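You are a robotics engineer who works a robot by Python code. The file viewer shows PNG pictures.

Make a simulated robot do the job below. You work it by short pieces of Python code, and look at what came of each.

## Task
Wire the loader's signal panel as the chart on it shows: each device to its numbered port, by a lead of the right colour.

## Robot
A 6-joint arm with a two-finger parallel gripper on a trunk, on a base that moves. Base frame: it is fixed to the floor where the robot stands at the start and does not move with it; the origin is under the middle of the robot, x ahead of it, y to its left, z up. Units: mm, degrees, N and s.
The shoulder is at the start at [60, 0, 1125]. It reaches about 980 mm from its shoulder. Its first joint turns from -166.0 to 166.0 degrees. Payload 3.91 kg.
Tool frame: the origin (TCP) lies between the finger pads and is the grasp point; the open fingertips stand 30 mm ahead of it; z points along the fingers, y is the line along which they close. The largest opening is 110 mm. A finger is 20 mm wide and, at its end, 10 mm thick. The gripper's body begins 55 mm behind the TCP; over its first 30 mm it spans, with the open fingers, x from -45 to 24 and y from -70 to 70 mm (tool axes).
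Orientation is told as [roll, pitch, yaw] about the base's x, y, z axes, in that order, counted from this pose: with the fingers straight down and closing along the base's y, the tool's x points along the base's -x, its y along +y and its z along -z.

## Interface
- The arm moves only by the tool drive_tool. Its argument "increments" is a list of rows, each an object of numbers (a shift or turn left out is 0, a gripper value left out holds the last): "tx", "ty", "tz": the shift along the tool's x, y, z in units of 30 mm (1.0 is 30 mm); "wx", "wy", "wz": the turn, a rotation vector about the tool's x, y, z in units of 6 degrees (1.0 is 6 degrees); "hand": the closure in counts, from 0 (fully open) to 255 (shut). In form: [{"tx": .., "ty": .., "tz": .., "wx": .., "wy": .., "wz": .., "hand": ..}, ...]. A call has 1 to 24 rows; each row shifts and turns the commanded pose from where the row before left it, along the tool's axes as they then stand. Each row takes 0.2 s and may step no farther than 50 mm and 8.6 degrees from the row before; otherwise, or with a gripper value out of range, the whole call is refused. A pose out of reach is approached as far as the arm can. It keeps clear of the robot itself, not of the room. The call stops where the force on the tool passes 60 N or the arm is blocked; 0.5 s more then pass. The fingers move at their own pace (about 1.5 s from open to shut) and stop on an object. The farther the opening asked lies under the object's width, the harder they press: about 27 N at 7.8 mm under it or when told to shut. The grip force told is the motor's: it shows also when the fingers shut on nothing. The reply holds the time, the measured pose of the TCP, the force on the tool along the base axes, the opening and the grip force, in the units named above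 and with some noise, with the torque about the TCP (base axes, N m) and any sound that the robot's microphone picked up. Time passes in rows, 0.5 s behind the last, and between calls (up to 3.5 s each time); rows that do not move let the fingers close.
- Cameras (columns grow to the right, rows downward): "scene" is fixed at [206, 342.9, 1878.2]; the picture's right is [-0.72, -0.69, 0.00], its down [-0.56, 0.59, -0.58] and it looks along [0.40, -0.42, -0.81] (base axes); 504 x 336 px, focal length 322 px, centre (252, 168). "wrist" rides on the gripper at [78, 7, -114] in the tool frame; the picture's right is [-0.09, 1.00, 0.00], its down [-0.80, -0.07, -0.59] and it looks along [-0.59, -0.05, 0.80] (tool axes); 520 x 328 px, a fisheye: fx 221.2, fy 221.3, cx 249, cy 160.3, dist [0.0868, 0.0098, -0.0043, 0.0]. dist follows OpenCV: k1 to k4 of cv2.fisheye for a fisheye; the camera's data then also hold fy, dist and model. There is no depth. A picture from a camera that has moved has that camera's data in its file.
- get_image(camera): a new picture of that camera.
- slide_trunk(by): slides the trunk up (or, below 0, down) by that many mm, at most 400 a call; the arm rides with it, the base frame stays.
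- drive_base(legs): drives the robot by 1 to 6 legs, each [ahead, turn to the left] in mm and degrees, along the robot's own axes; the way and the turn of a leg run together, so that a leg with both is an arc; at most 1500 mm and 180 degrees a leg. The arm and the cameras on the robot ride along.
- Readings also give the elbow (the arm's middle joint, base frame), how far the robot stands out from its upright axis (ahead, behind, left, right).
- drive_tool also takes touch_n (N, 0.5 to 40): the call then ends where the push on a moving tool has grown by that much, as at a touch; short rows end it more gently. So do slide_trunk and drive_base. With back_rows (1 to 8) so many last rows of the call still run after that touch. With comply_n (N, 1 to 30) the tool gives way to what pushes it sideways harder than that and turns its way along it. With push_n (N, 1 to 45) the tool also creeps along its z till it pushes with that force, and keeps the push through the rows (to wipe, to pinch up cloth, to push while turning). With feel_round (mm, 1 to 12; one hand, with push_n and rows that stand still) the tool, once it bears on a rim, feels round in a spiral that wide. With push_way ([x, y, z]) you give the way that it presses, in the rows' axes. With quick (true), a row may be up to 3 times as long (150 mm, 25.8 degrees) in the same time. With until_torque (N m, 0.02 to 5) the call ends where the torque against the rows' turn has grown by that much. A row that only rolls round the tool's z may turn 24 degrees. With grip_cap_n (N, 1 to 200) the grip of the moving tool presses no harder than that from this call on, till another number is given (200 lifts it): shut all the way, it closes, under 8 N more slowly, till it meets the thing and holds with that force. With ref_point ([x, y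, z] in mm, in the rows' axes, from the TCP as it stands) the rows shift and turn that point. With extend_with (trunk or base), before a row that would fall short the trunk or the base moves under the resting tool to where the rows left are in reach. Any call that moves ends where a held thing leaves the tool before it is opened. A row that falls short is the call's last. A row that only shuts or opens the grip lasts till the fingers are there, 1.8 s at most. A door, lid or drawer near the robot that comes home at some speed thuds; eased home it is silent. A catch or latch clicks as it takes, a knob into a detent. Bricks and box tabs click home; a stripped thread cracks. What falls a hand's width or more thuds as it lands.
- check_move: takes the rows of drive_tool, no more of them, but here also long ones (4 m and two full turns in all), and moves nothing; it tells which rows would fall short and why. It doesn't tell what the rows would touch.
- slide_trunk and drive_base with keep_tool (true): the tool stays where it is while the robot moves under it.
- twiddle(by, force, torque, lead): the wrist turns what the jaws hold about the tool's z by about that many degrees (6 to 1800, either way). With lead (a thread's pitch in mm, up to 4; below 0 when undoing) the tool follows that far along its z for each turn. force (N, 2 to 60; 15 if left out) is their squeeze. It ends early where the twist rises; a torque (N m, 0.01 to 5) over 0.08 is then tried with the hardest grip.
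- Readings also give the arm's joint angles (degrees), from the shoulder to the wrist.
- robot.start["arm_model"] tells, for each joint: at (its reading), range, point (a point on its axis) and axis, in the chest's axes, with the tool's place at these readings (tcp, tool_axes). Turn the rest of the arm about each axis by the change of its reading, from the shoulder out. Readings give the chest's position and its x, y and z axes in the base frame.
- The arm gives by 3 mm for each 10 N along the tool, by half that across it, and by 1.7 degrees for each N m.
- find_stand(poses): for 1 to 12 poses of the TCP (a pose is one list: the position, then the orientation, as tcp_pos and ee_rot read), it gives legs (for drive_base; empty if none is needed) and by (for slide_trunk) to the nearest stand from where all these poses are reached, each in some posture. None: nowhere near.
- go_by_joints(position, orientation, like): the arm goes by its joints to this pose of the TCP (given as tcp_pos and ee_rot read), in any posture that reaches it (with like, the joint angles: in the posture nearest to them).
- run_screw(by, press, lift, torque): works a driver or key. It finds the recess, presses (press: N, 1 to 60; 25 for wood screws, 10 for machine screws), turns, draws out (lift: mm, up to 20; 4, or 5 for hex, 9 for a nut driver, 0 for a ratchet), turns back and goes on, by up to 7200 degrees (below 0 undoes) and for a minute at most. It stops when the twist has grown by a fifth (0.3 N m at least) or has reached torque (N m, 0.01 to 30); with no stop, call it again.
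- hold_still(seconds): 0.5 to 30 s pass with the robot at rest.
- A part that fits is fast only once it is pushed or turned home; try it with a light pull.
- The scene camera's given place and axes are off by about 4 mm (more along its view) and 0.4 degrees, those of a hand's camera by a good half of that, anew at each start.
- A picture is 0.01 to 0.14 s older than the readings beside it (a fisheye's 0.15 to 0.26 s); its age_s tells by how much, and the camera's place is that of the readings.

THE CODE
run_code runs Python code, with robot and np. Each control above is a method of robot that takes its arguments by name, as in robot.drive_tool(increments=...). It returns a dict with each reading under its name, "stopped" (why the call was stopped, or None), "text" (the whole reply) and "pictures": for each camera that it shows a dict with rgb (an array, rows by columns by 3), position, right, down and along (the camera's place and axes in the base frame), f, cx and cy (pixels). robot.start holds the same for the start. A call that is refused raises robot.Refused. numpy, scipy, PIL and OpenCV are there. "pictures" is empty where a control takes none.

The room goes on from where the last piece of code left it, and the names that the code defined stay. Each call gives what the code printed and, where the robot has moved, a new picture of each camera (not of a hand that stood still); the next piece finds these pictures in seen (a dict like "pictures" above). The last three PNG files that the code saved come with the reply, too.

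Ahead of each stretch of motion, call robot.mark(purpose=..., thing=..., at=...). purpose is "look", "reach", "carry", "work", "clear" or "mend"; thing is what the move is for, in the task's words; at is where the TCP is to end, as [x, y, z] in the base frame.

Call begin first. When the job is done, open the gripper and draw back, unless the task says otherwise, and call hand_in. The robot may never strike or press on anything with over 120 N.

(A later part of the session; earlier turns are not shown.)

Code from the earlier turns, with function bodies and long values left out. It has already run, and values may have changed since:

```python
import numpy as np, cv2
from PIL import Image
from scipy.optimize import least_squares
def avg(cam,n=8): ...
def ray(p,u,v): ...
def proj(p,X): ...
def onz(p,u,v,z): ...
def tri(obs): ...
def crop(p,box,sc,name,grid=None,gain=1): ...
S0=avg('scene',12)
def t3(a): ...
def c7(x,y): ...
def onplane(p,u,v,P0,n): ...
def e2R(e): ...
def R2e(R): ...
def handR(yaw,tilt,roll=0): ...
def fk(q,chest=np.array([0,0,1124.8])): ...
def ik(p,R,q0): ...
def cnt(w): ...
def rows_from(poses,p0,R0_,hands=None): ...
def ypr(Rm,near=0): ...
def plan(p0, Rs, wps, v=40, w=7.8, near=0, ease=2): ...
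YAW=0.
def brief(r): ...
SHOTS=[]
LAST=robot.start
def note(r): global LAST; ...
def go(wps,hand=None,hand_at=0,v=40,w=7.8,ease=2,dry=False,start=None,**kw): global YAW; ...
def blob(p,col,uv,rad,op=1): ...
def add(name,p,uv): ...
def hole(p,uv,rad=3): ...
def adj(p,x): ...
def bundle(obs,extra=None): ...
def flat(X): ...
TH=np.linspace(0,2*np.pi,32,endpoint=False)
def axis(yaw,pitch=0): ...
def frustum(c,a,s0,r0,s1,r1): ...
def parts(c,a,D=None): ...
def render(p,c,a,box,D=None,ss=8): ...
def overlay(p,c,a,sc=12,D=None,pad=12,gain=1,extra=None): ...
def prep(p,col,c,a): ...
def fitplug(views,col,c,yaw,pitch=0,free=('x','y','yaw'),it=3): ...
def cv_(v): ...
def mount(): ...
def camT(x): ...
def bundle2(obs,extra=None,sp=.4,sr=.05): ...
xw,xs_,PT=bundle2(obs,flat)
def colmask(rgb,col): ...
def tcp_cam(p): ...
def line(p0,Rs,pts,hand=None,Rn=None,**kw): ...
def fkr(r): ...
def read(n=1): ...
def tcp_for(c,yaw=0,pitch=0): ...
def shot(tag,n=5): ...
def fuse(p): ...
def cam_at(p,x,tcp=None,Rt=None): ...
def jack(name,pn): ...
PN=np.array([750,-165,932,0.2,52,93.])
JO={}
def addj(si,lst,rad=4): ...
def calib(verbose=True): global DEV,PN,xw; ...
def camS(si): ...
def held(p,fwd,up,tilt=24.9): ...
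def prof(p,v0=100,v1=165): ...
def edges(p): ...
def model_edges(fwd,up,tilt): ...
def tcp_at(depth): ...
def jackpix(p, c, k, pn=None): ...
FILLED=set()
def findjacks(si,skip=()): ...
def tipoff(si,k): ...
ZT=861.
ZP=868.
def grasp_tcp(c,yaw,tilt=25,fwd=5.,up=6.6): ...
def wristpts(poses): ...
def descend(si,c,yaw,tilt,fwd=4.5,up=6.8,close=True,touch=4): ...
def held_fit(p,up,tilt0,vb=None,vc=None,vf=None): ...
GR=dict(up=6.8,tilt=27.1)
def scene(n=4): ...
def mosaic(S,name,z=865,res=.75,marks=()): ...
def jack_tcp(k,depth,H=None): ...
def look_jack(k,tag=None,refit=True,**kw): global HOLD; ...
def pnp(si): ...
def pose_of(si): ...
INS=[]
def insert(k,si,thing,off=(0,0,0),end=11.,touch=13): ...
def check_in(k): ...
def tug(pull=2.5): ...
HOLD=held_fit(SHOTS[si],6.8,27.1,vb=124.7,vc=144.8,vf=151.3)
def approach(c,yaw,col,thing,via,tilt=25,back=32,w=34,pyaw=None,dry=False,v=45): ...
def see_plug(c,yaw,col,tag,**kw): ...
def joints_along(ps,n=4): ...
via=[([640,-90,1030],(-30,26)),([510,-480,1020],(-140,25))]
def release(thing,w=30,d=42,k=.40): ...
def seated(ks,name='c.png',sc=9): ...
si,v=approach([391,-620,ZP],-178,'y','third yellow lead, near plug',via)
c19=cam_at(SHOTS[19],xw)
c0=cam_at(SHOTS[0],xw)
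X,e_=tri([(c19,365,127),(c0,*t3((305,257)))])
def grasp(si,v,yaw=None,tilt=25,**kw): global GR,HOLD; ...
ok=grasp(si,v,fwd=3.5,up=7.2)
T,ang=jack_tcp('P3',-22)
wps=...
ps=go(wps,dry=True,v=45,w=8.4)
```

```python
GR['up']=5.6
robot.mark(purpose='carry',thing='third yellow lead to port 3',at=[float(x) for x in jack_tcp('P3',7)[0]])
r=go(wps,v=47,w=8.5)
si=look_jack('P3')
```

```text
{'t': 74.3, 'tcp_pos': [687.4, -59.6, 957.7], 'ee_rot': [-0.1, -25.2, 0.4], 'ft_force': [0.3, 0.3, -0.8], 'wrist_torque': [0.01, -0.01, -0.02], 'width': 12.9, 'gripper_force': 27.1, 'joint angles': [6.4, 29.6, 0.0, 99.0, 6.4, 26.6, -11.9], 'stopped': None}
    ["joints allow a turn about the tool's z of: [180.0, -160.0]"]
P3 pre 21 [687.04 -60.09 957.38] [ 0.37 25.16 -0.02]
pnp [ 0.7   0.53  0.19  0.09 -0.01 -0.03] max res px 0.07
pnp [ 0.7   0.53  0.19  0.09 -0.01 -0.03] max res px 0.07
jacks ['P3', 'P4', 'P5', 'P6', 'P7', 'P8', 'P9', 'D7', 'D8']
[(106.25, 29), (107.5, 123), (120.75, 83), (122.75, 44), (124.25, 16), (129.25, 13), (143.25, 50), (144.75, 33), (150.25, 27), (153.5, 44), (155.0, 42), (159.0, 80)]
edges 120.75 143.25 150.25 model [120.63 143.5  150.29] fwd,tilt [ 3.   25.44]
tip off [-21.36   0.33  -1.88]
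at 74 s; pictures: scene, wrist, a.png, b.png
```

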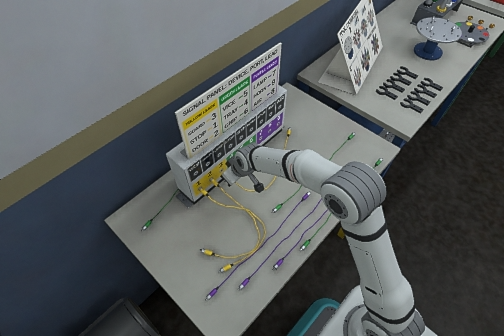

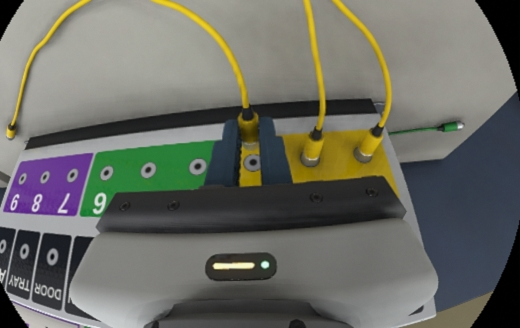

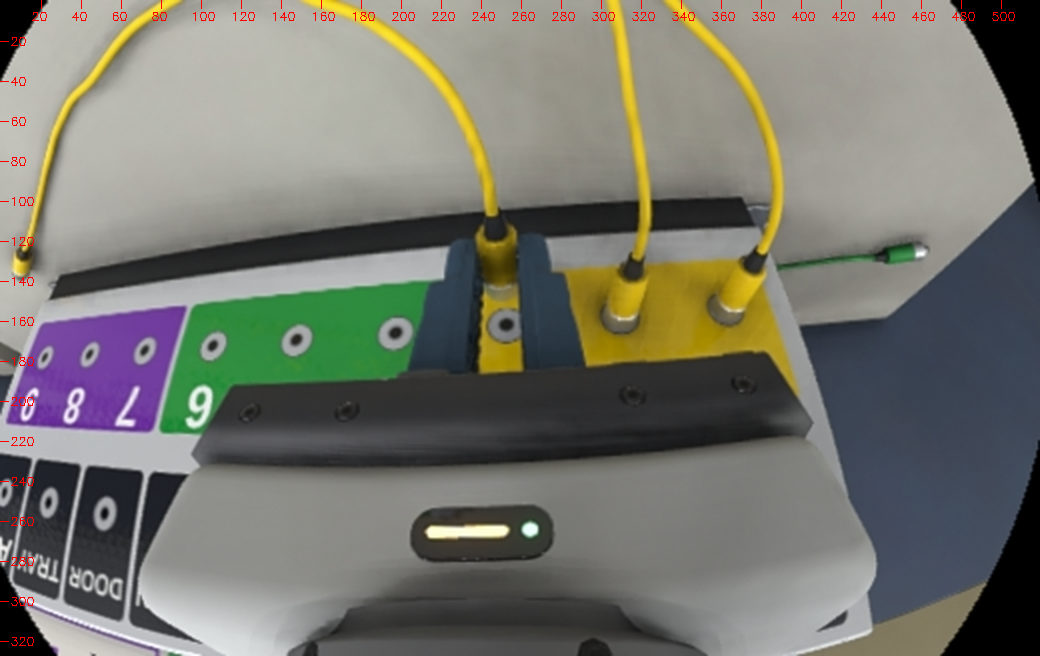

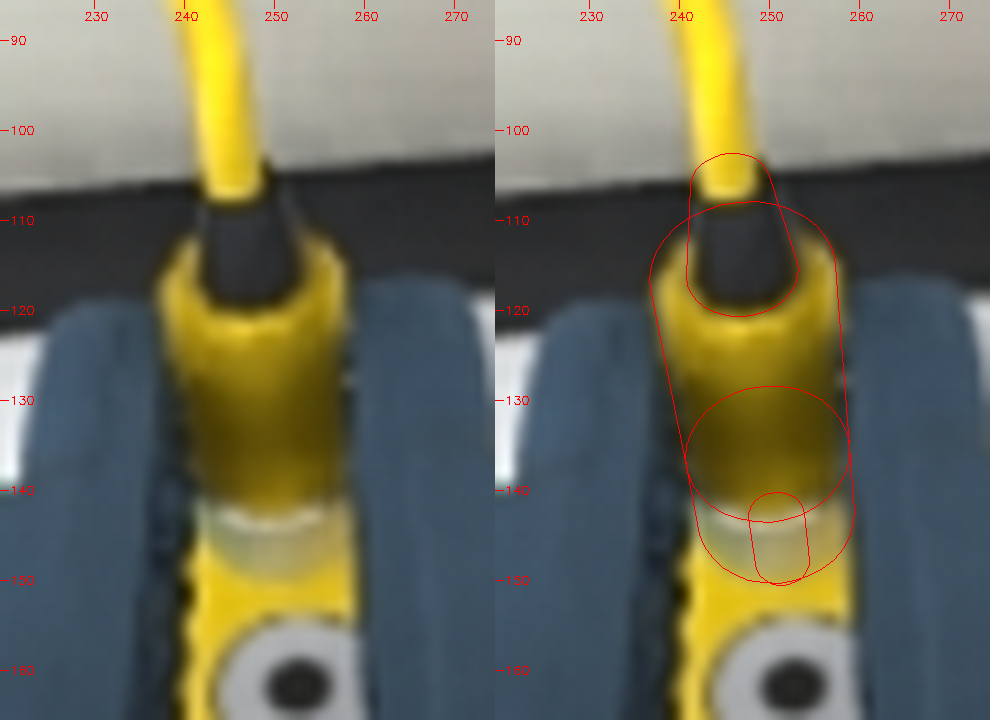

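```python
def insert(k,si,thing,off=(0,0,0),end=13.5,touch=20):
    p0,Rs=pose_of(si); Rn=handR(PN[3],HOLD['tilt']); off=np.array(off,float)
    at=lambda d: jack_tcp(k,d)[0]+off
    robot.mark(purpose='work',thing=thing,at=[float(x) for x in at(7)])
    pts=[p0+(at(-9)-p0)*s for s in (.3,.68,1)]+[at(d) for d in [-6,-3.5,-1.5]+list(np.linspace(0,end,10))]
    r=line(p0,Rs,pts,Rn=Rn,touch_n=touch)
    snap='snap' in r['text']; INS.append((k,snap,r['stopped'],r['ft_force']))
    return snap,r
snap,r=insert('P3',si,'third yellow lead into port 3')
s2=check_in('P3')
mosaic(scene(),'a.png')
```

```text
{'t': 77.8, 'tcp_pos': [715.3, -61.4, 960.7], 'ee_rot': [-0.3, -24.1, 1.1], 'ft_force': [-18.7, 2.1, 2.8], 'wrist_torque': [0.08, 0.44, 0.07], 'width': 12.8, 'gripper_force': 27.0, 'joint angles': [6.0, 33.4, 0.0, 91.6, 5.1, 31.1, -10.9], 'stopped': None}
    ["joints allow a turn about the tool's z of: [180.0, -160.0]", 'heard: snap']
P3 in 22 [715.67 -59.99 960.48] [ 1.1  24.15 -0.29]
pnp [-0.06 -0.18  0.13  0.03 -0.06  0.01] max res px 0.08
tip off [ 6.08 -0.02  0.55] [(106.75, 99), (120.25, 71), (124.0, 20), (128.25, 16), (143.25, 69), (144.75, 35), (150.75, 21), (152.25, 24), (153.75, 24)]
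at 78 s; pictures: scene, wrist, c.png, a.png
```

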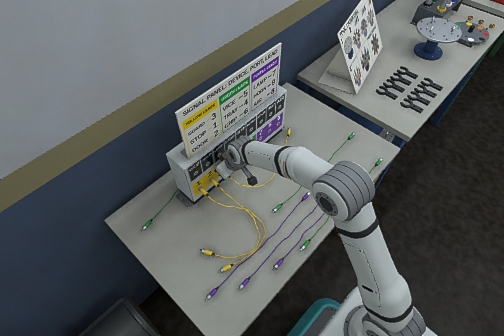

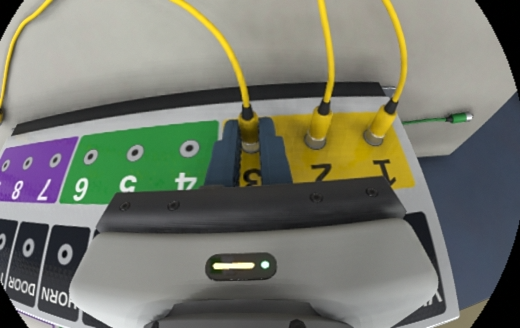

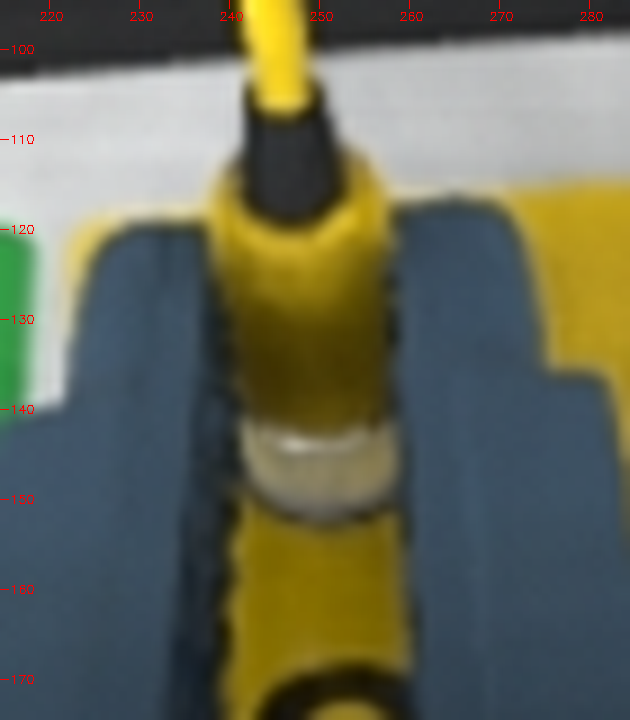

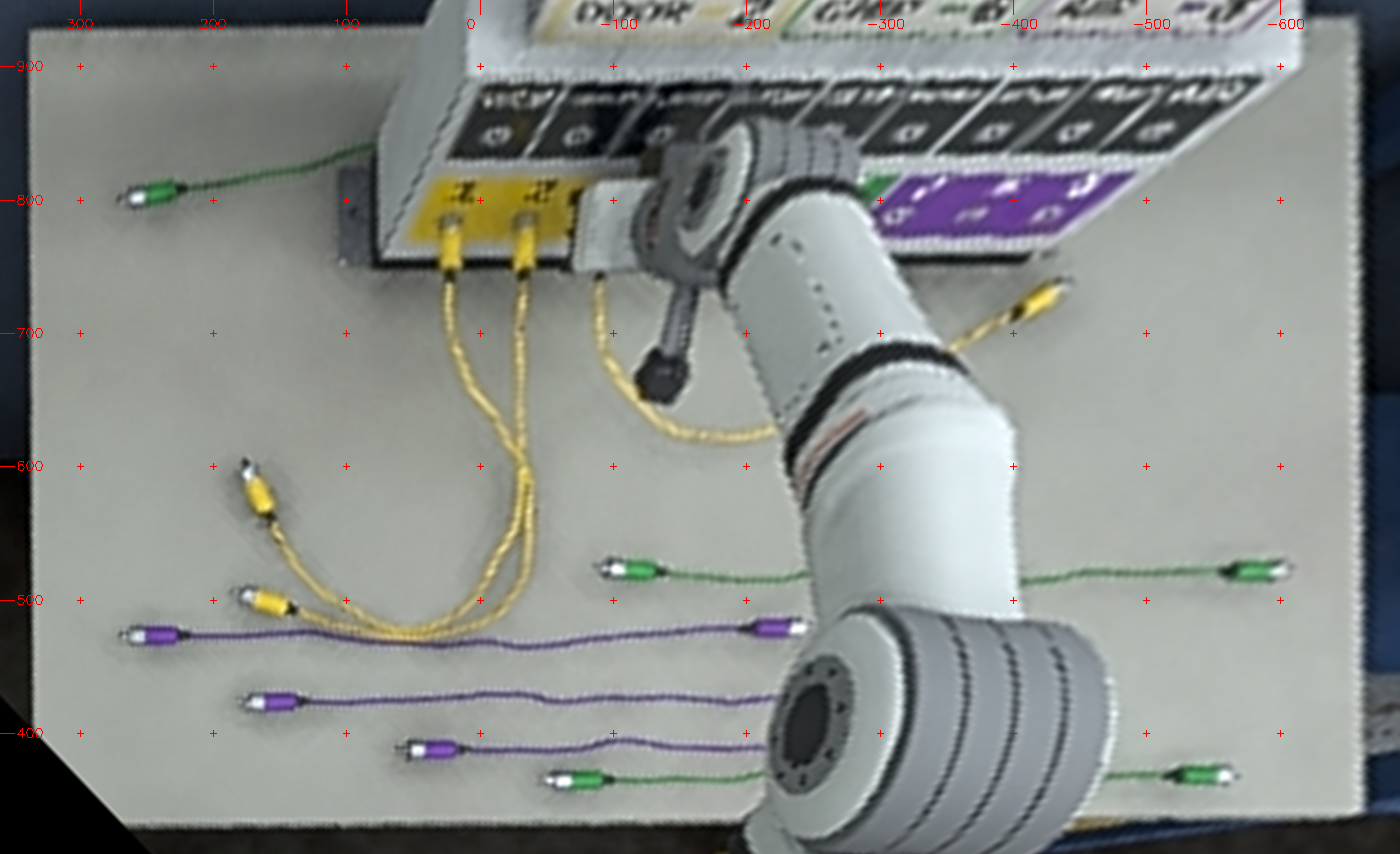

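```python
FILLED.add('P3')
def boxpts(x0,x1,y0,y1,z0,z1): return np.array([[x,y,z] for x in(x0,x1) for y in(y0,y1) for z in(z0,z1)],float)
def handboxes(w):
    B=[boxpts(-22,24,-56,56,-108,-55),boxpts(-47,-22,-30,30,-122,-70)]
    for s in(1,-1): B+=[boxpts(-10.3,10.3,s*w/2,s*(w/2+10),12,30),boxpts(-10.3,10.3,s*w/2,s*(w/2+15),-55,12)]
    return B
EDG=[(0,1),(0,2),(0,4),(1,3),(1,5),(2,3),(2,6),(3,7),(4,5),(4,6),(5,7),(6,7)]
def drawhand(S,P,Rm,w,box,sc):
    c=crop(S,box,sc,None,10,1.3); raw=c.copy()
    for B in handboxes(w)[:2]:
        uv=((proj(S,P+B@Rm.T)-box[:2]+.5)*sc).astype(int)
        for i,j in EDG: cv2.line(c,tuple(map(int,uv[i])),tuple(map(int,uv[j])),(255,0,0),1)
    return np.hstack([raw,c])
Sc=scene(6); p0,Rs,_=read()
Image.fromarray(drawhand(Sc,p0,Rs,13,(210,130,270,195),12)).save('a.png')
Image.fromarray(drawhand(adj(S0,xs_),*SHOTS[0]['fk'],110,(380,70,450,155),10)).save('b.png')
v=fitplug([camS(21)],'y',[725,-421,ZP],-57,it=4); print(v)
Image.fromarray(overlay(camS(21),*cv_(v),sc=14)).save('c.png')
print(onz(camS(21),25,140,ZT),onz(camS(22),12,131,ZT))
```

```text
{'x': 719.2, 'y': -408.82, 'z': 868.0, 'yaw': -52.09, 'pitch': 0.0, 'L': 24.0, 'r': 7.0, 'rms': 0.33}
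[ 756.22 -422.89  861.  ] [ 764.53 -435.4   861.  ]
at 78 s; pictures: a.png, b.png, c.png
```

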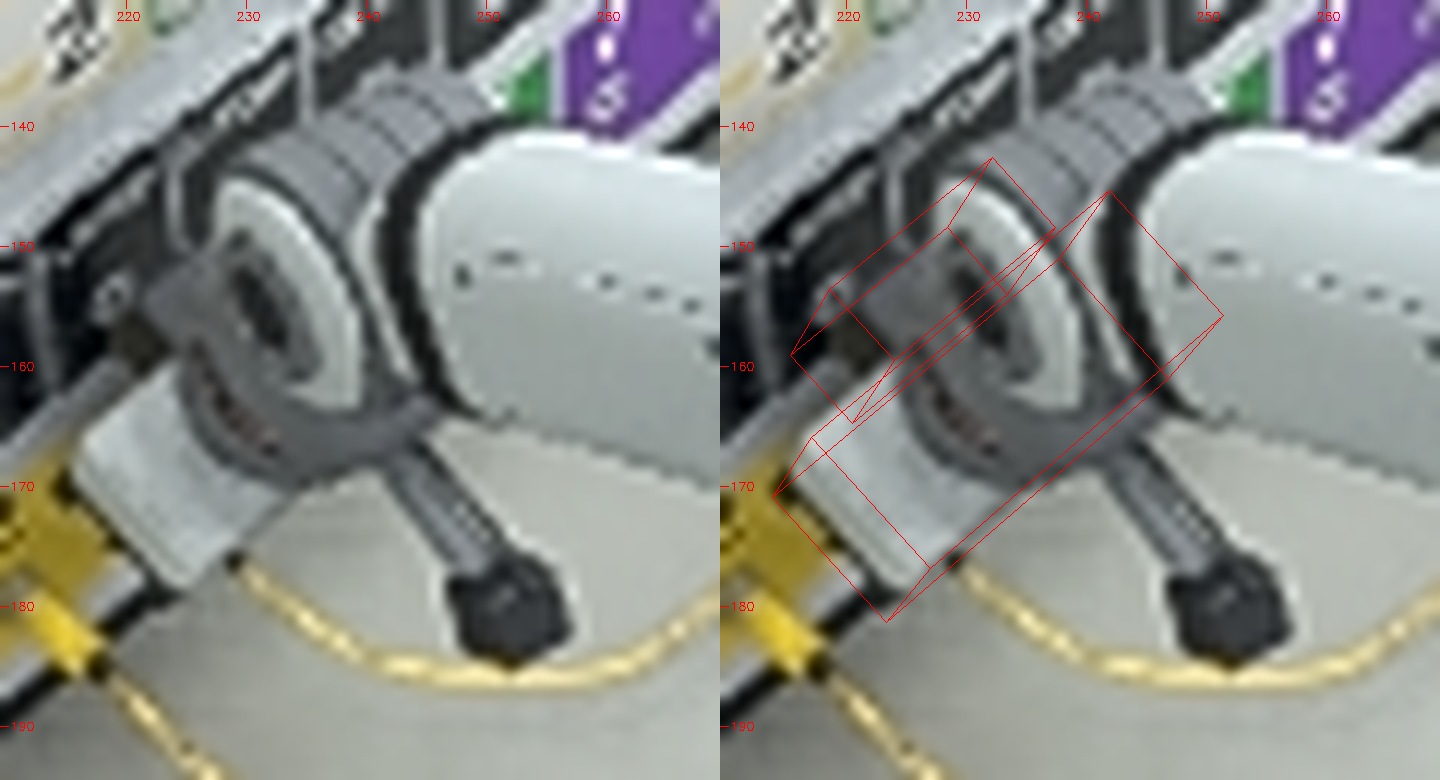

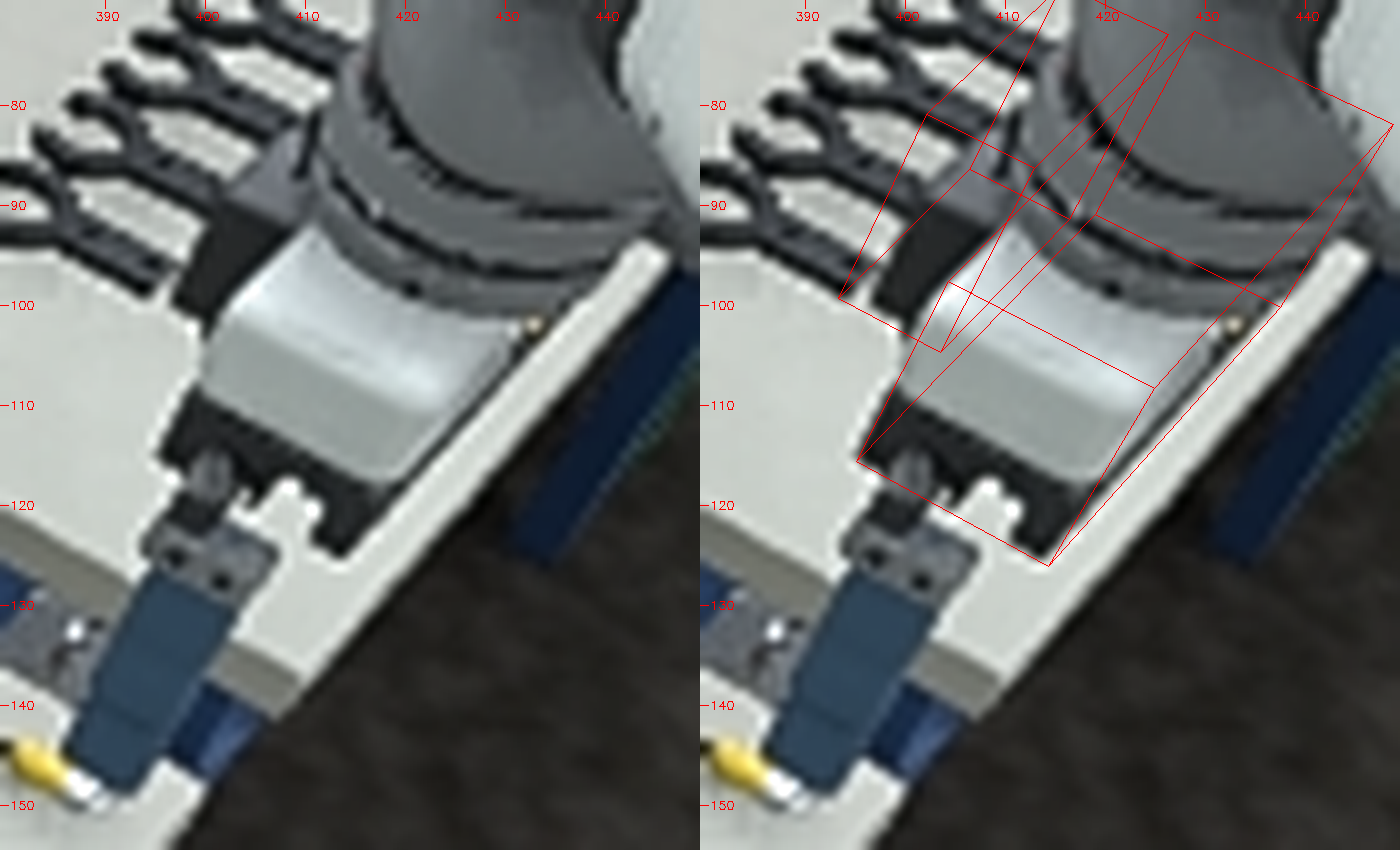

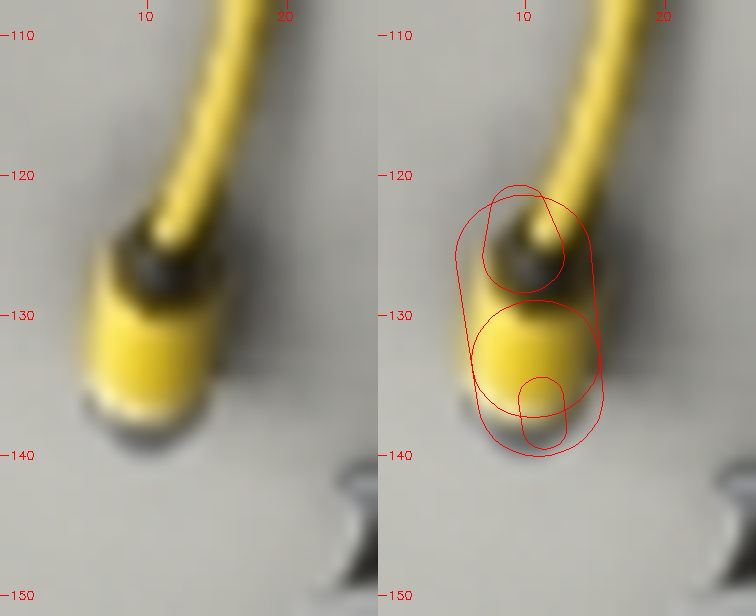

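```python
def handcloud(w):
    B=handboxes(w); B[1]=boxpts(-47,-22,-23,23,-115,-70); pts=[]
    for b in B:
        for i,j in EDG: pts+=[b[i]+(b[j]-b[i])*s for s in np.linspace(0,1,12)]
    for z in np.arange(-108,-245,-12.): pts+=[[(44 if z>-170 else 55)*np.cos(t),(44 if z>-170 else 55)*np.sin(t),z] for t in TH]
    pts+=list(boxpts(64,100,-8,24,-140,-110))
    return np.array(pts)
def panel_dist(P):
    n=axis(PN[3]); e=axis(PN[3]+90); L=np.stack([(P-PN[:3])@n,(P-PN[:3])@e,P[:,2]],1)
    def bd(lo,hi):
        d=np.maximum(np.array(lo)-L,L-np.array(hi)); return np.linalg.norm(np.maximum(d,0),axis=1)+np.minimum(d.max(1),0)
    return np.minimum(bd([0,-243,860],[92,243,1083]),bd([30,-225,1080],[55,225,1300]))
def clear(T,Rm,w): 
    H=handcloud(w); d=panel_dist(T+H@Rm.T); i=np.argmin(d); return round(d[i],1),H[i].round()
for tilt in (28,32,36):
    for yaw in (-45,-38,-32,-26):
        print(tilt,yaw,clear(grasp_tcp([722,-417,ZP],yaw,tilt,5),handR(yaw,tilt),30))
```

```text
28 -45 (np.float64(-0.9), array([-22.,  56., -55.]))
28 -38 (np.float64(1.8), array([-10.,  25.,  30.]))
28 -32 (np.float64(3.1), array([-10.,  25.,  30.]))
28 -26 (np.float64(4.7), array([-10.,  25.,  30.]))
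32 -45 (np.float64(1.5), array([-10.,  25.,  30.]))
32 -38 (np.float64(2.3), array([-10.,  25.,  30.]))
32 -32 (np.float64(3.7), array([-10.,  25.,  30.]))
32 -26 (np.float64(5.3), array([-10.,  25.,  30.]))
36 -45 (np.float64(1.7), array([-10.,  25.,  30.]))
36 -38 (np.float64(3.0), array([-10.,  25.,  30.]))
36 -32 (np.float64(4.4), array([-10.,  25.,  30.]))
36 -26 (np.float64(6.0), array([-10.,  25.,  30.]))
at 78 s; pictures: none, as the robot has not moved
```

```python
release('yellow lead in port 3')
seated(['P2','P3'])
si,v=approach([722,-417,ZP],-32,'y','third yellow lead, other plug',[([675,-150,1005],(-8,27)),([675,-330,965],(-26,31))],tilt=32,w=31,pyaw=-55)
for yaw in (-40,-36,-32): print(yaw,clear(grasp_tcp(cv_(v)[0],yaw,32,5),handR(yaw,32),31))
```

```text
{'t': 79.7, 'tcp_pos': [697.6, -62.0, 999.4], 'ee_rot': [-0.5, -25.3, 1.0], 'ft_force': [-0.3, -1.5, 0.0], 'wrist_torque': [0.01, -0.02, -0.01], 'width': 30.7, 'gripper_force': 0.0, 'joint angles': [6.5, 27.9, 0.0, 94.5, 5.3, 32.5, -11.3], 'stopped': None}
    ["joints allow a turn about the tool's z of: [180.0, -160.0]"]
seated 23 [698.2  -62.24 999.35] [ 1.03 25.32 -0.43]
pnp [-0.78 -0.54 -0.21  0.04 -0.03 -0.01] max res px 0.09
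11 rows every row is in reach
{'t': 82.4, 'tcp_pos': [696.8, -402.9, 918.1], 'ee_rot': [0.2, -31.9, -31.9], 'ft_force': [0.0, 0.2, -0.4], 'wrist_torque': [-0.03, 0.01, -0.05], 'width': 30.7, 'gripper_force': 0.0, 'joint angles': [32.4, 46.4, 0.0, 77.0, 1.0, 24.6, -1.2], 'stopped': None}
    ["joints allow a turn about the tool's z of: [170.0, -170.0]"]
third yellow lead, other plug 24 [ 697.52 -402.95  917.88] [-31.99  31.94   0.19]
{'x': 720.26, 'y': -412.65, 'z': 868.0, 'yaw': -59.18, 'pitch': 0.0, 'L': 24.0, 'r': 7.0, 'rms': 0.2}
-40 (np.float64(3.3), array([-10.,  26.,  30.]))
-36 (np.float64(4.1), array([-10.,  26.,  30.]))
-32 (np.float64(5.1), array([-10.,  26.,  30.]))
at 82 s; pictures: scene, wrist, c.png, a.png, b.png
```

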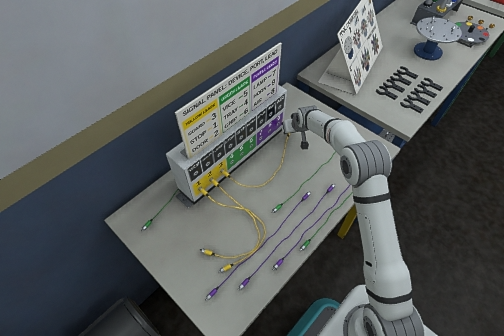

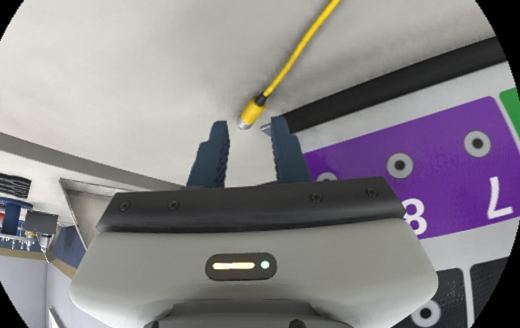

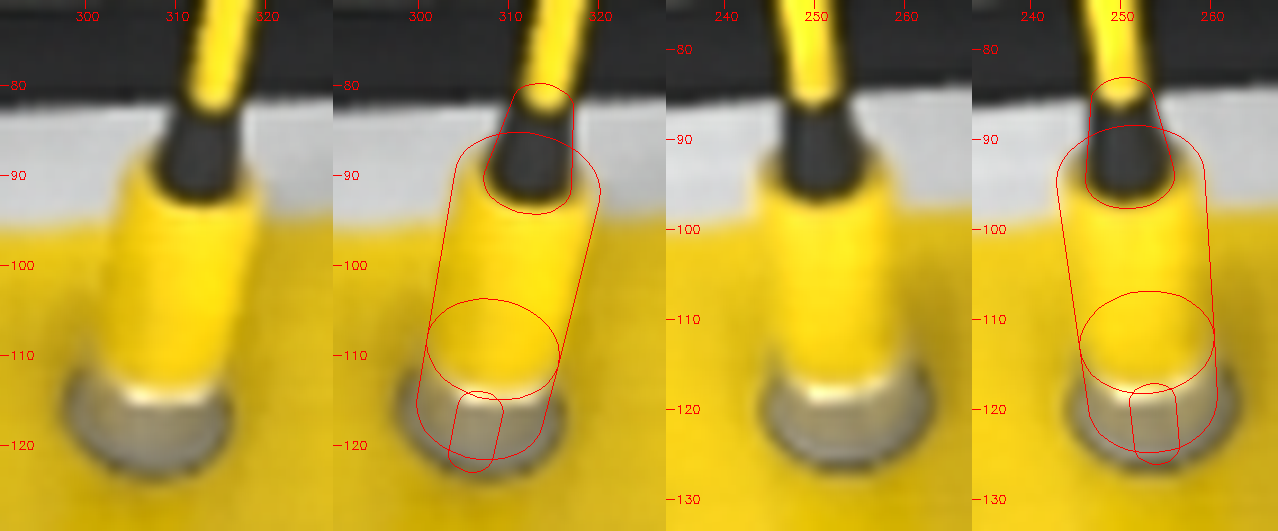

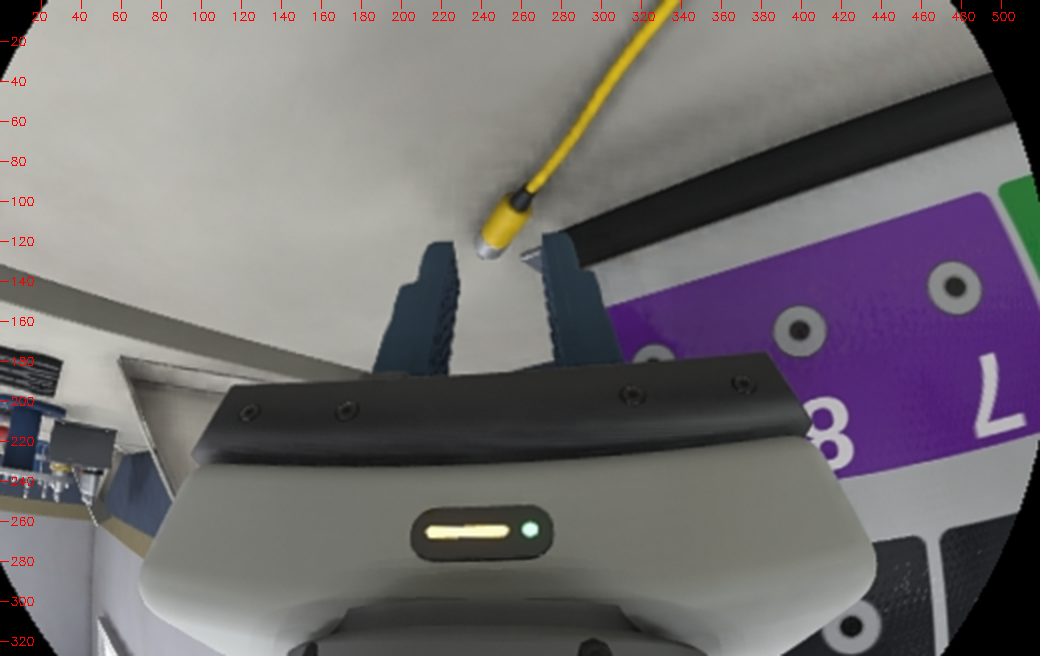

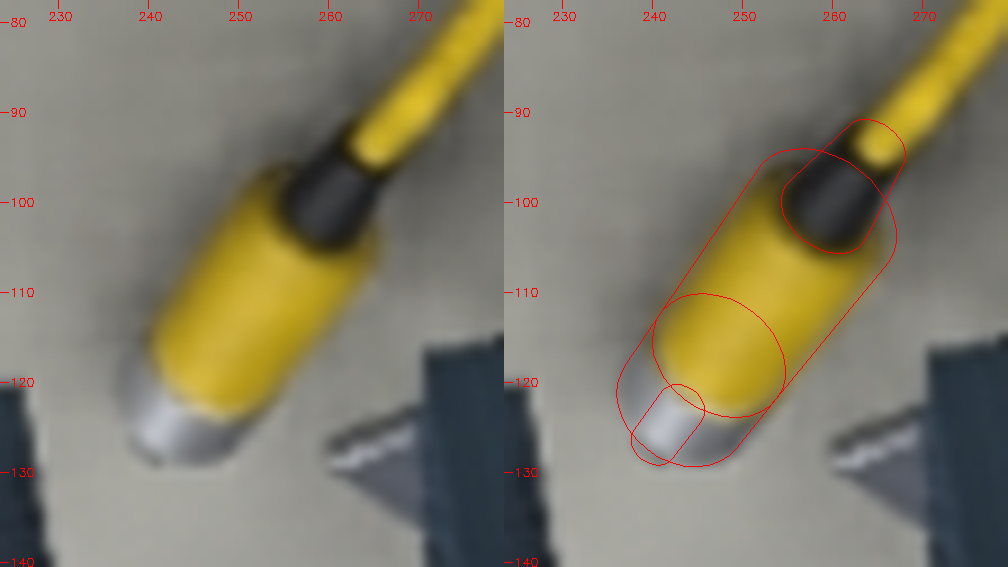

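```python
ok=grasp(si,v,yaw=-39,tilt=32,fwd=4.5,up=7.6); print(ok)
```

```text
{'t': 84.4, 'tcp_pos': [712.2, -402.7, 890.5], 'ee_rot': [0.2, -31.9, -39.2], 'ft_force': [0.1, 0.4, 1.7], 'wrist_torque': [-0.01, -0.01, 0.0], 'width': 30.8, 'gripper_force': 0.1, 'joint angles': [30.6, 50.2, 0.0, 74.1, -10.6, 24.4, 17.0], 'stopped': None}
    ["joints allow a turn about the tool's z of: [150.0, -190.0]"]
target [ 711.3  -405.39  891.38] at [ 711.67 -402.89  890.66] lowest corner 859.75
{'t': 85.1, 'tcp_pos': [712.3, -402.8, 890.5], 'ee_rot': [0.1, -31.9, -39.2], 'ft_force': [0.1, -0.1, -0.4], 'wrist_torque': [-0.02, 0.0, -0.02], 'width': 12.3, 'gripper_force': 27.1, 'joint angles': [30.6, 50.2, 0.0, 74.1, -10.7, 24.4, 17.1], 'stopped': None}
    ['mean force: [-0.31, -0.33, 0.91]', "joints allow a turn about the tool's z of: [150.0, -190.0]"]
closed 25 [ 711.66 -403.03  890.85] [-39.2   31.96   0.13]
[(117.75, 85), (128.5, 36), (139.0, 17), (142.25, 16), (145.5, 61), (148.0, 64), (151.5, 57)]
True
at 85 s; pictures: scene, wrist, c.png
```

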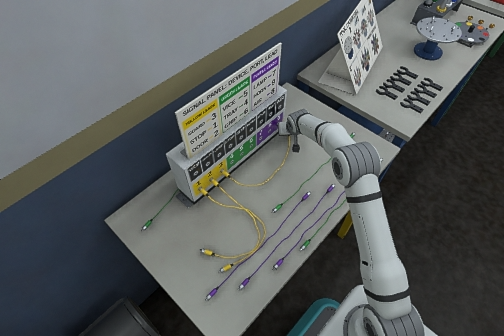

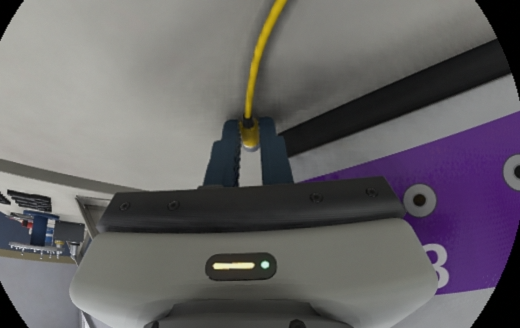

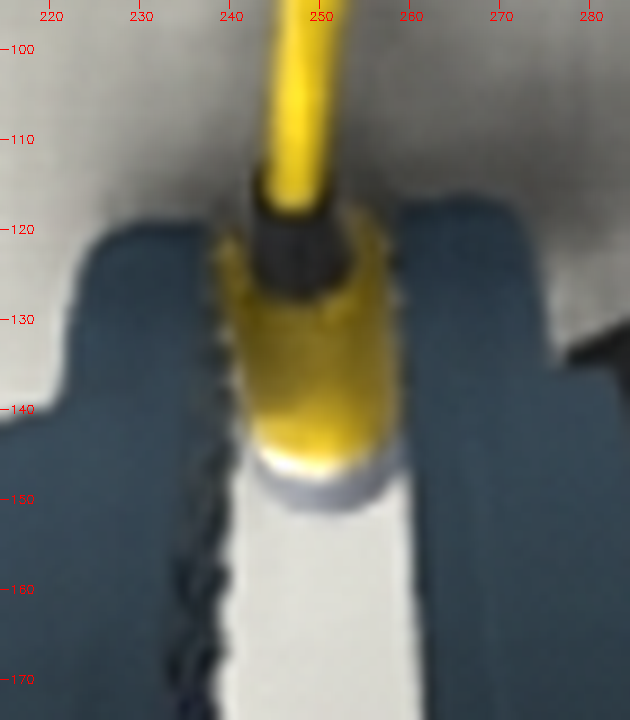

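```python
def held_fit(p,up,tilt0,vb=None,vc=None,vf=None):
    ed=edges(p); ct=camT(xw)
    def me(fwd,tilt):
        c,_=held(None,fwd,up,tilt0); t=np.radians(tilt); a=np.array([-np.cos(t),0,np.sin(t)]); u=np.array([-np.sin(t),0,-np.cos(t)])
        return np.array([proj(ct,c+a*s+u*rr)[1] for s,rr in [(-12,4.2),(12,7),(22,7)]]),c,a
    e0=me(4,tilt0)[0]; d1,d2=e0[1]-e0[0],e0[2]-e0[1]
    if vb is None: vb=max([e for e in ed if 117.5<e[0]<132],key=lambda e:e[1])[0]
    if vc is None: vc=max([e for e in ed if vb+d1-4<e[0]<vb+d1+2.5],key=lambda e:e[1])[0]
    if vf is None:
        cand=[e for e in ed if vc+d2-1.6<e[0]<vc+d2+1.8]; vf=min(cand,key=lambda e:abs(e[0]-vc-d2-.3))[0] if cand else vc+d2+.3
    r=least_squares(lambda x:np.r_[(me(*x)[0]-[vb,vc,vf])/[.4,.6,.4],(x[1]-tilt0)/2.0],[4,tilt0]); e,c,a=me(*r.x)
    print('edges',vb,vc,vf,'model',e,'fwd,tilt',r.x)
    return dict(c=c,a=a,tilt=r.x[1],fwd=r.x[0],up=up)
GR['up']=6.1
HOLD=held_fit(SHOTS[-1],GR['up'],GR['tilt'],128.3,146.5,151.5)
T,ang=jack_tcp('D2',-22)
wps=[([680,-380,945],(-36,32)),([640,-220,1050],(-20,32)),([655,-50,1065],(-4,32)),(T,ang)]
ps=go(wps,dry=True); joints_along(ps)
robot.mark(purpose='carry',thing='third yellow lead to GUARD',at=[float(x) for x in jack_tcp('D2',7)[0]])
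r=go(wps)
si=look_jack('D2')
```

```text
edges 128.3 146.5 151.5 model [128.29 146.47 151.53] fwd,tilt [ 9.24 32.33]
15 rows every row is in reach
0 [ 705.24 -400.12  901.06] [ 30.69  48.47   0.    75.75 -10.09  24.41  16.05] 0.0
4 [ 656.14 -323.86 1000.98] [28.23 30.67  0.   91.48 -2.14 25.88  3.42] 0.0
8 [ 640.67 -187.13 1054.87] [ 18.07  18.5    0.   101.71   1.32  27.8   -2.15] 0.0
12 [ 658.49  -38.67 1063.51] [  3.9   16.64   0.   102.98   1.24  28.35  -2.03] 0.0
14 [ 676.32   -8.23 1050.67] [  1.09  19.48   0.   101.08   2.1   27.15  -3.37] 0.0
{'t': 88.7, 'tcp_pos': [675.8, -8.2, 1048.1], 'ee_rot': [0.0, -32.2, 0.6], 'ft_force': [-0.4, 0.6, -0.7], 'wrist_torque': [0.03, 0.04, -0.03], 'width': 12.2, 'gripper_force': 27.1, 'joint angles': [1.1, 19.4, 0.0, 101.5, 2.2, 27.0, -3.4], 'stopped': None}
    ["joints allow a turn about the tool's z of: [170.0, -170.0]"]
D2 pre 26 [ 675.09   -8.17 1048.87] [ 0.63 32.2   0.02]
pnp [-0.66 -0.06  0.62 -0.    0.06 -0.03] max res px 0.15
pnp [-0.66 -0.06  0.62 -0.    0.06 -0.03] max res px 0.15
jacks ['P4', 'P5', 'P6', 'P7', 'P8', 'P9', 'D1', 'D2', 'D3', 'D4', 'D5', 'D6', 'D7', 'D8', 'D9']
[(116.75, 83), (127.75, 41), (140.25, 31), (145.25, 87), (147.0, 83), (152.5, 49), (157.0, 63), (162.0, 63)]
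edges 127.75 145.25 150.96912524742643 model [127.65 145.81 150.85] fwd,tilt [ 8.17 32.76]
tip off [-25.05  -0.36  -1.57]
at 89 s; pictures: scene, wrist, a.png, b.png
```

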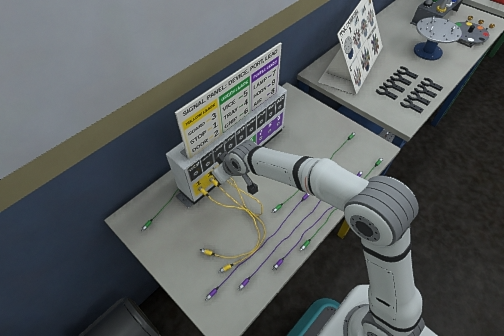

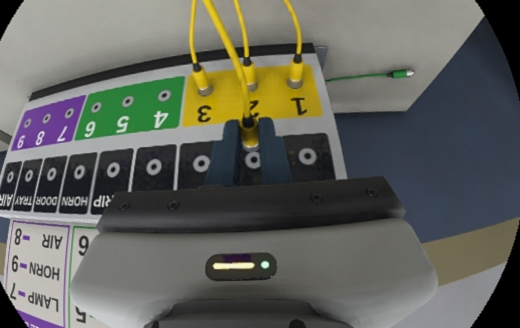

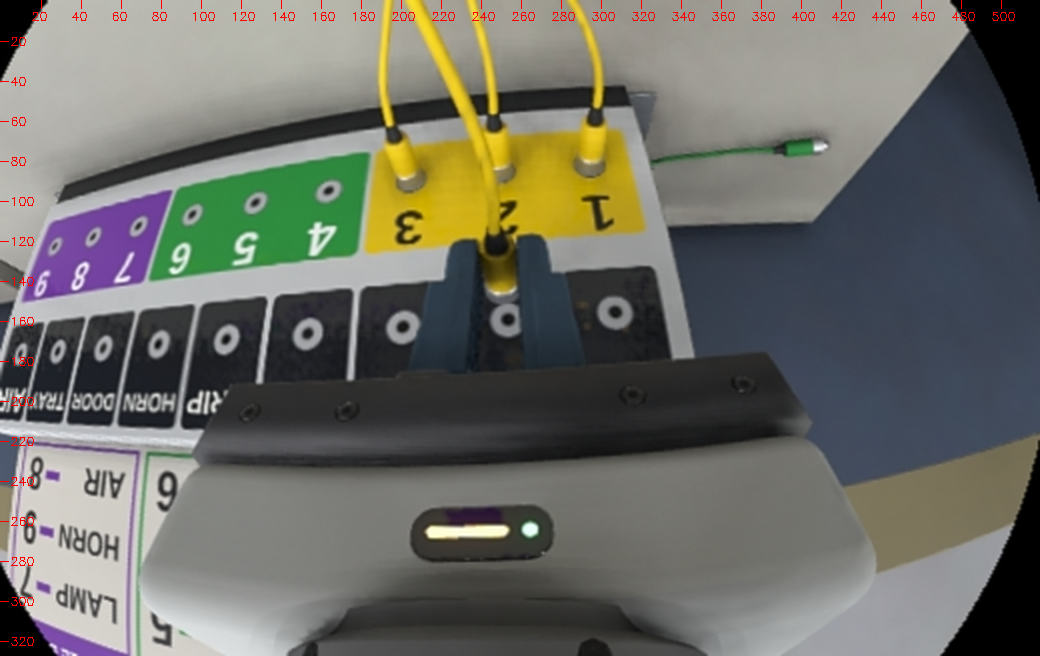

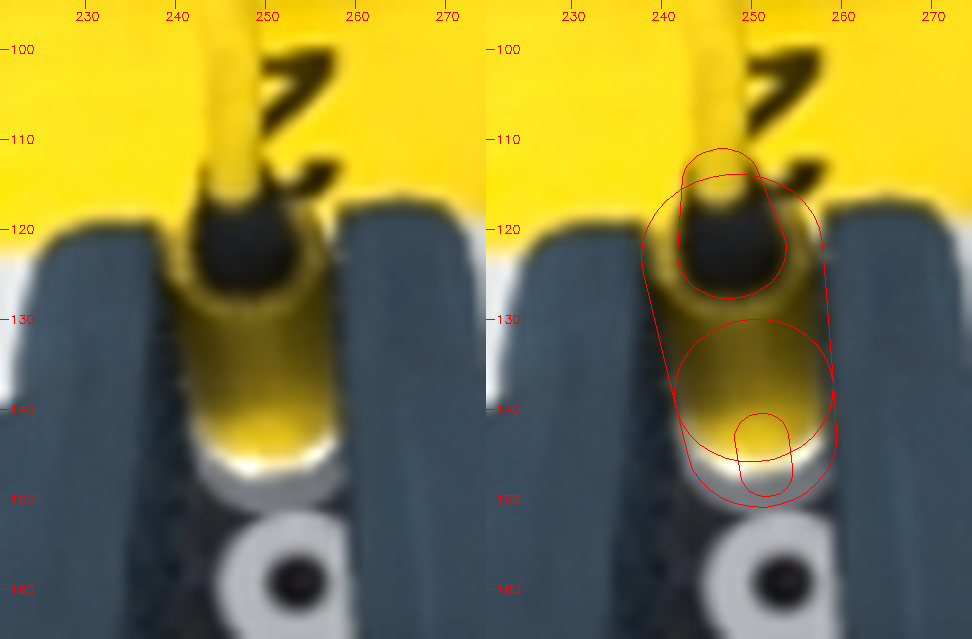

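```python
def rect(c,res=.4,y0=260,y1=-260,z0=1100,z1=880,dx=0):
    e=axis(PN[3]+90); n=axis(PN[3]); Z,Y=np.meshgrid(np.arange(z0,z1,-res),np.arange(y0,y1,-res),indexing='ij')
    P=PN[:3]+Y[...,None]*e+n*dx; P[...,2]=Z; uv=proj(c,P).astype(np.float32)
    return cv2.remap(np.clip(c['rgb']*1.15,0,255).astype(np.uint8),uv[...,0],uv[...,1],cv2.INTER_CUBIC)
c12=cam_at(SHOTS[12],xw)
Image.fromarray(np.vstack([rect(c12,z0=1290,z1=1085,dx=40),rect(c12)])).save('a.png')
calib(False)
print(tipoff(26,'D2'))
```

```text
mount [-0.15  0.33 -2.27 -0.02 -0.19 -0.1 ] [0.26 0.82 0.67 0.04 0.09 0.05] 
panel [ 746.34 -163.89  933.7     0.72   52.19   92.41] [0.95 0.61 0.98 0.09 0.17 0.31] finger [10.35 29.92  0.71] rms 0.5697374801359708
[-24.44  -0.38  -1.88]
at 89 s; pictures: a.png
```

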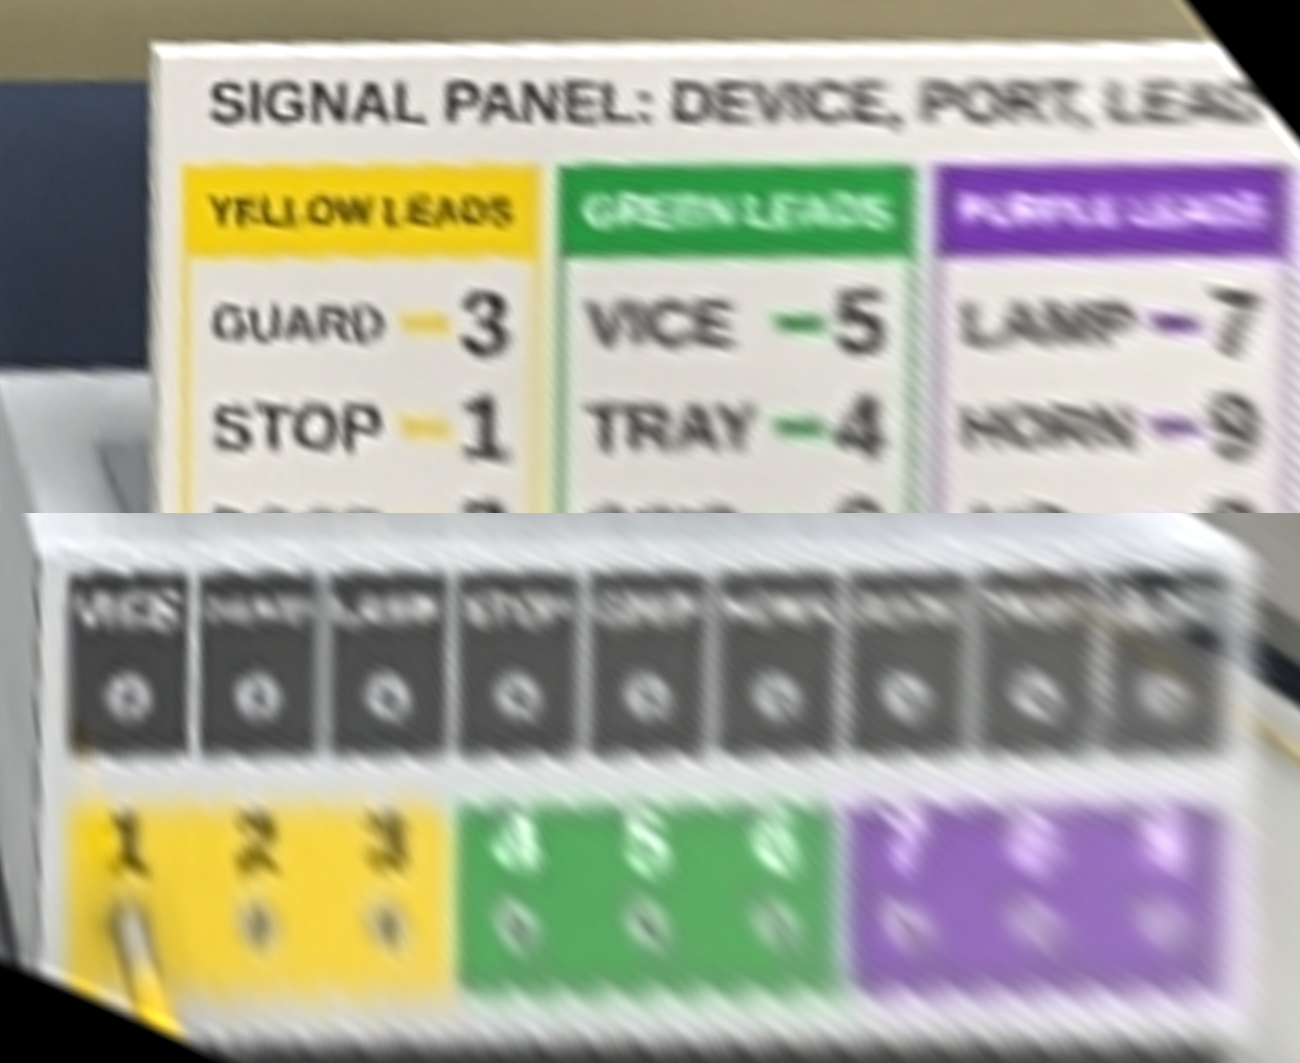

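```python
HOLD=held_fit(SHOTS[26],GR['up'],GR['tilt'],127.7,145.7,151.1); print(tipoff(26,'D2'))
snap,r=insert('D2',26,'third yellow lead into GUARD',off=(0,0,-.2),end=13.)
s2=check_in('D2')
mosaic(scene(),'a.png')
```

```text
edges 127.7 145.7 151.1 model [127.65 145.95 151.05] fwd,tilt [ 8.39 32.35]
[-24.22  -0.38  -1.66]
{'t': 92.0, 'tcp_pos': [707.2, -8.2, 1052.1], 'ee_rot': [0.0, -31.7, 0.9], 'ft_force': [-13.7, -1.9, -0.1], 'wrist_torque': [-0.06, 0.37, -0.14], 'width': 12.2, 'gripper_force': 26.7, 'joint angles': [1.0, 23.9, 0.0, 94.3, 1.8, 30.1, -3.2], 'stopped': None}
    ["joints allow a turn about the tool's z of: [170.0, -170.0]", 'heard: snap']
D2 in 27 [ 706.89   -7.83 1051.09] [ 0.89 31.77 -0.07]
pnp [-0.53 -0.05  0.16  0.03 -0.09  0.04] max res px 0.12
tip off [ 7.33  0.15 -0.01] [(115.25, 22), (116.75, 98), (127.5, 49), (129.75, 37), (139.75, 16), (145.25, 122), (146.75, 120), (151.25, 25), (152.75, 64)]
at 92 s; pictures: scene, wrist, c.png, a.png
```

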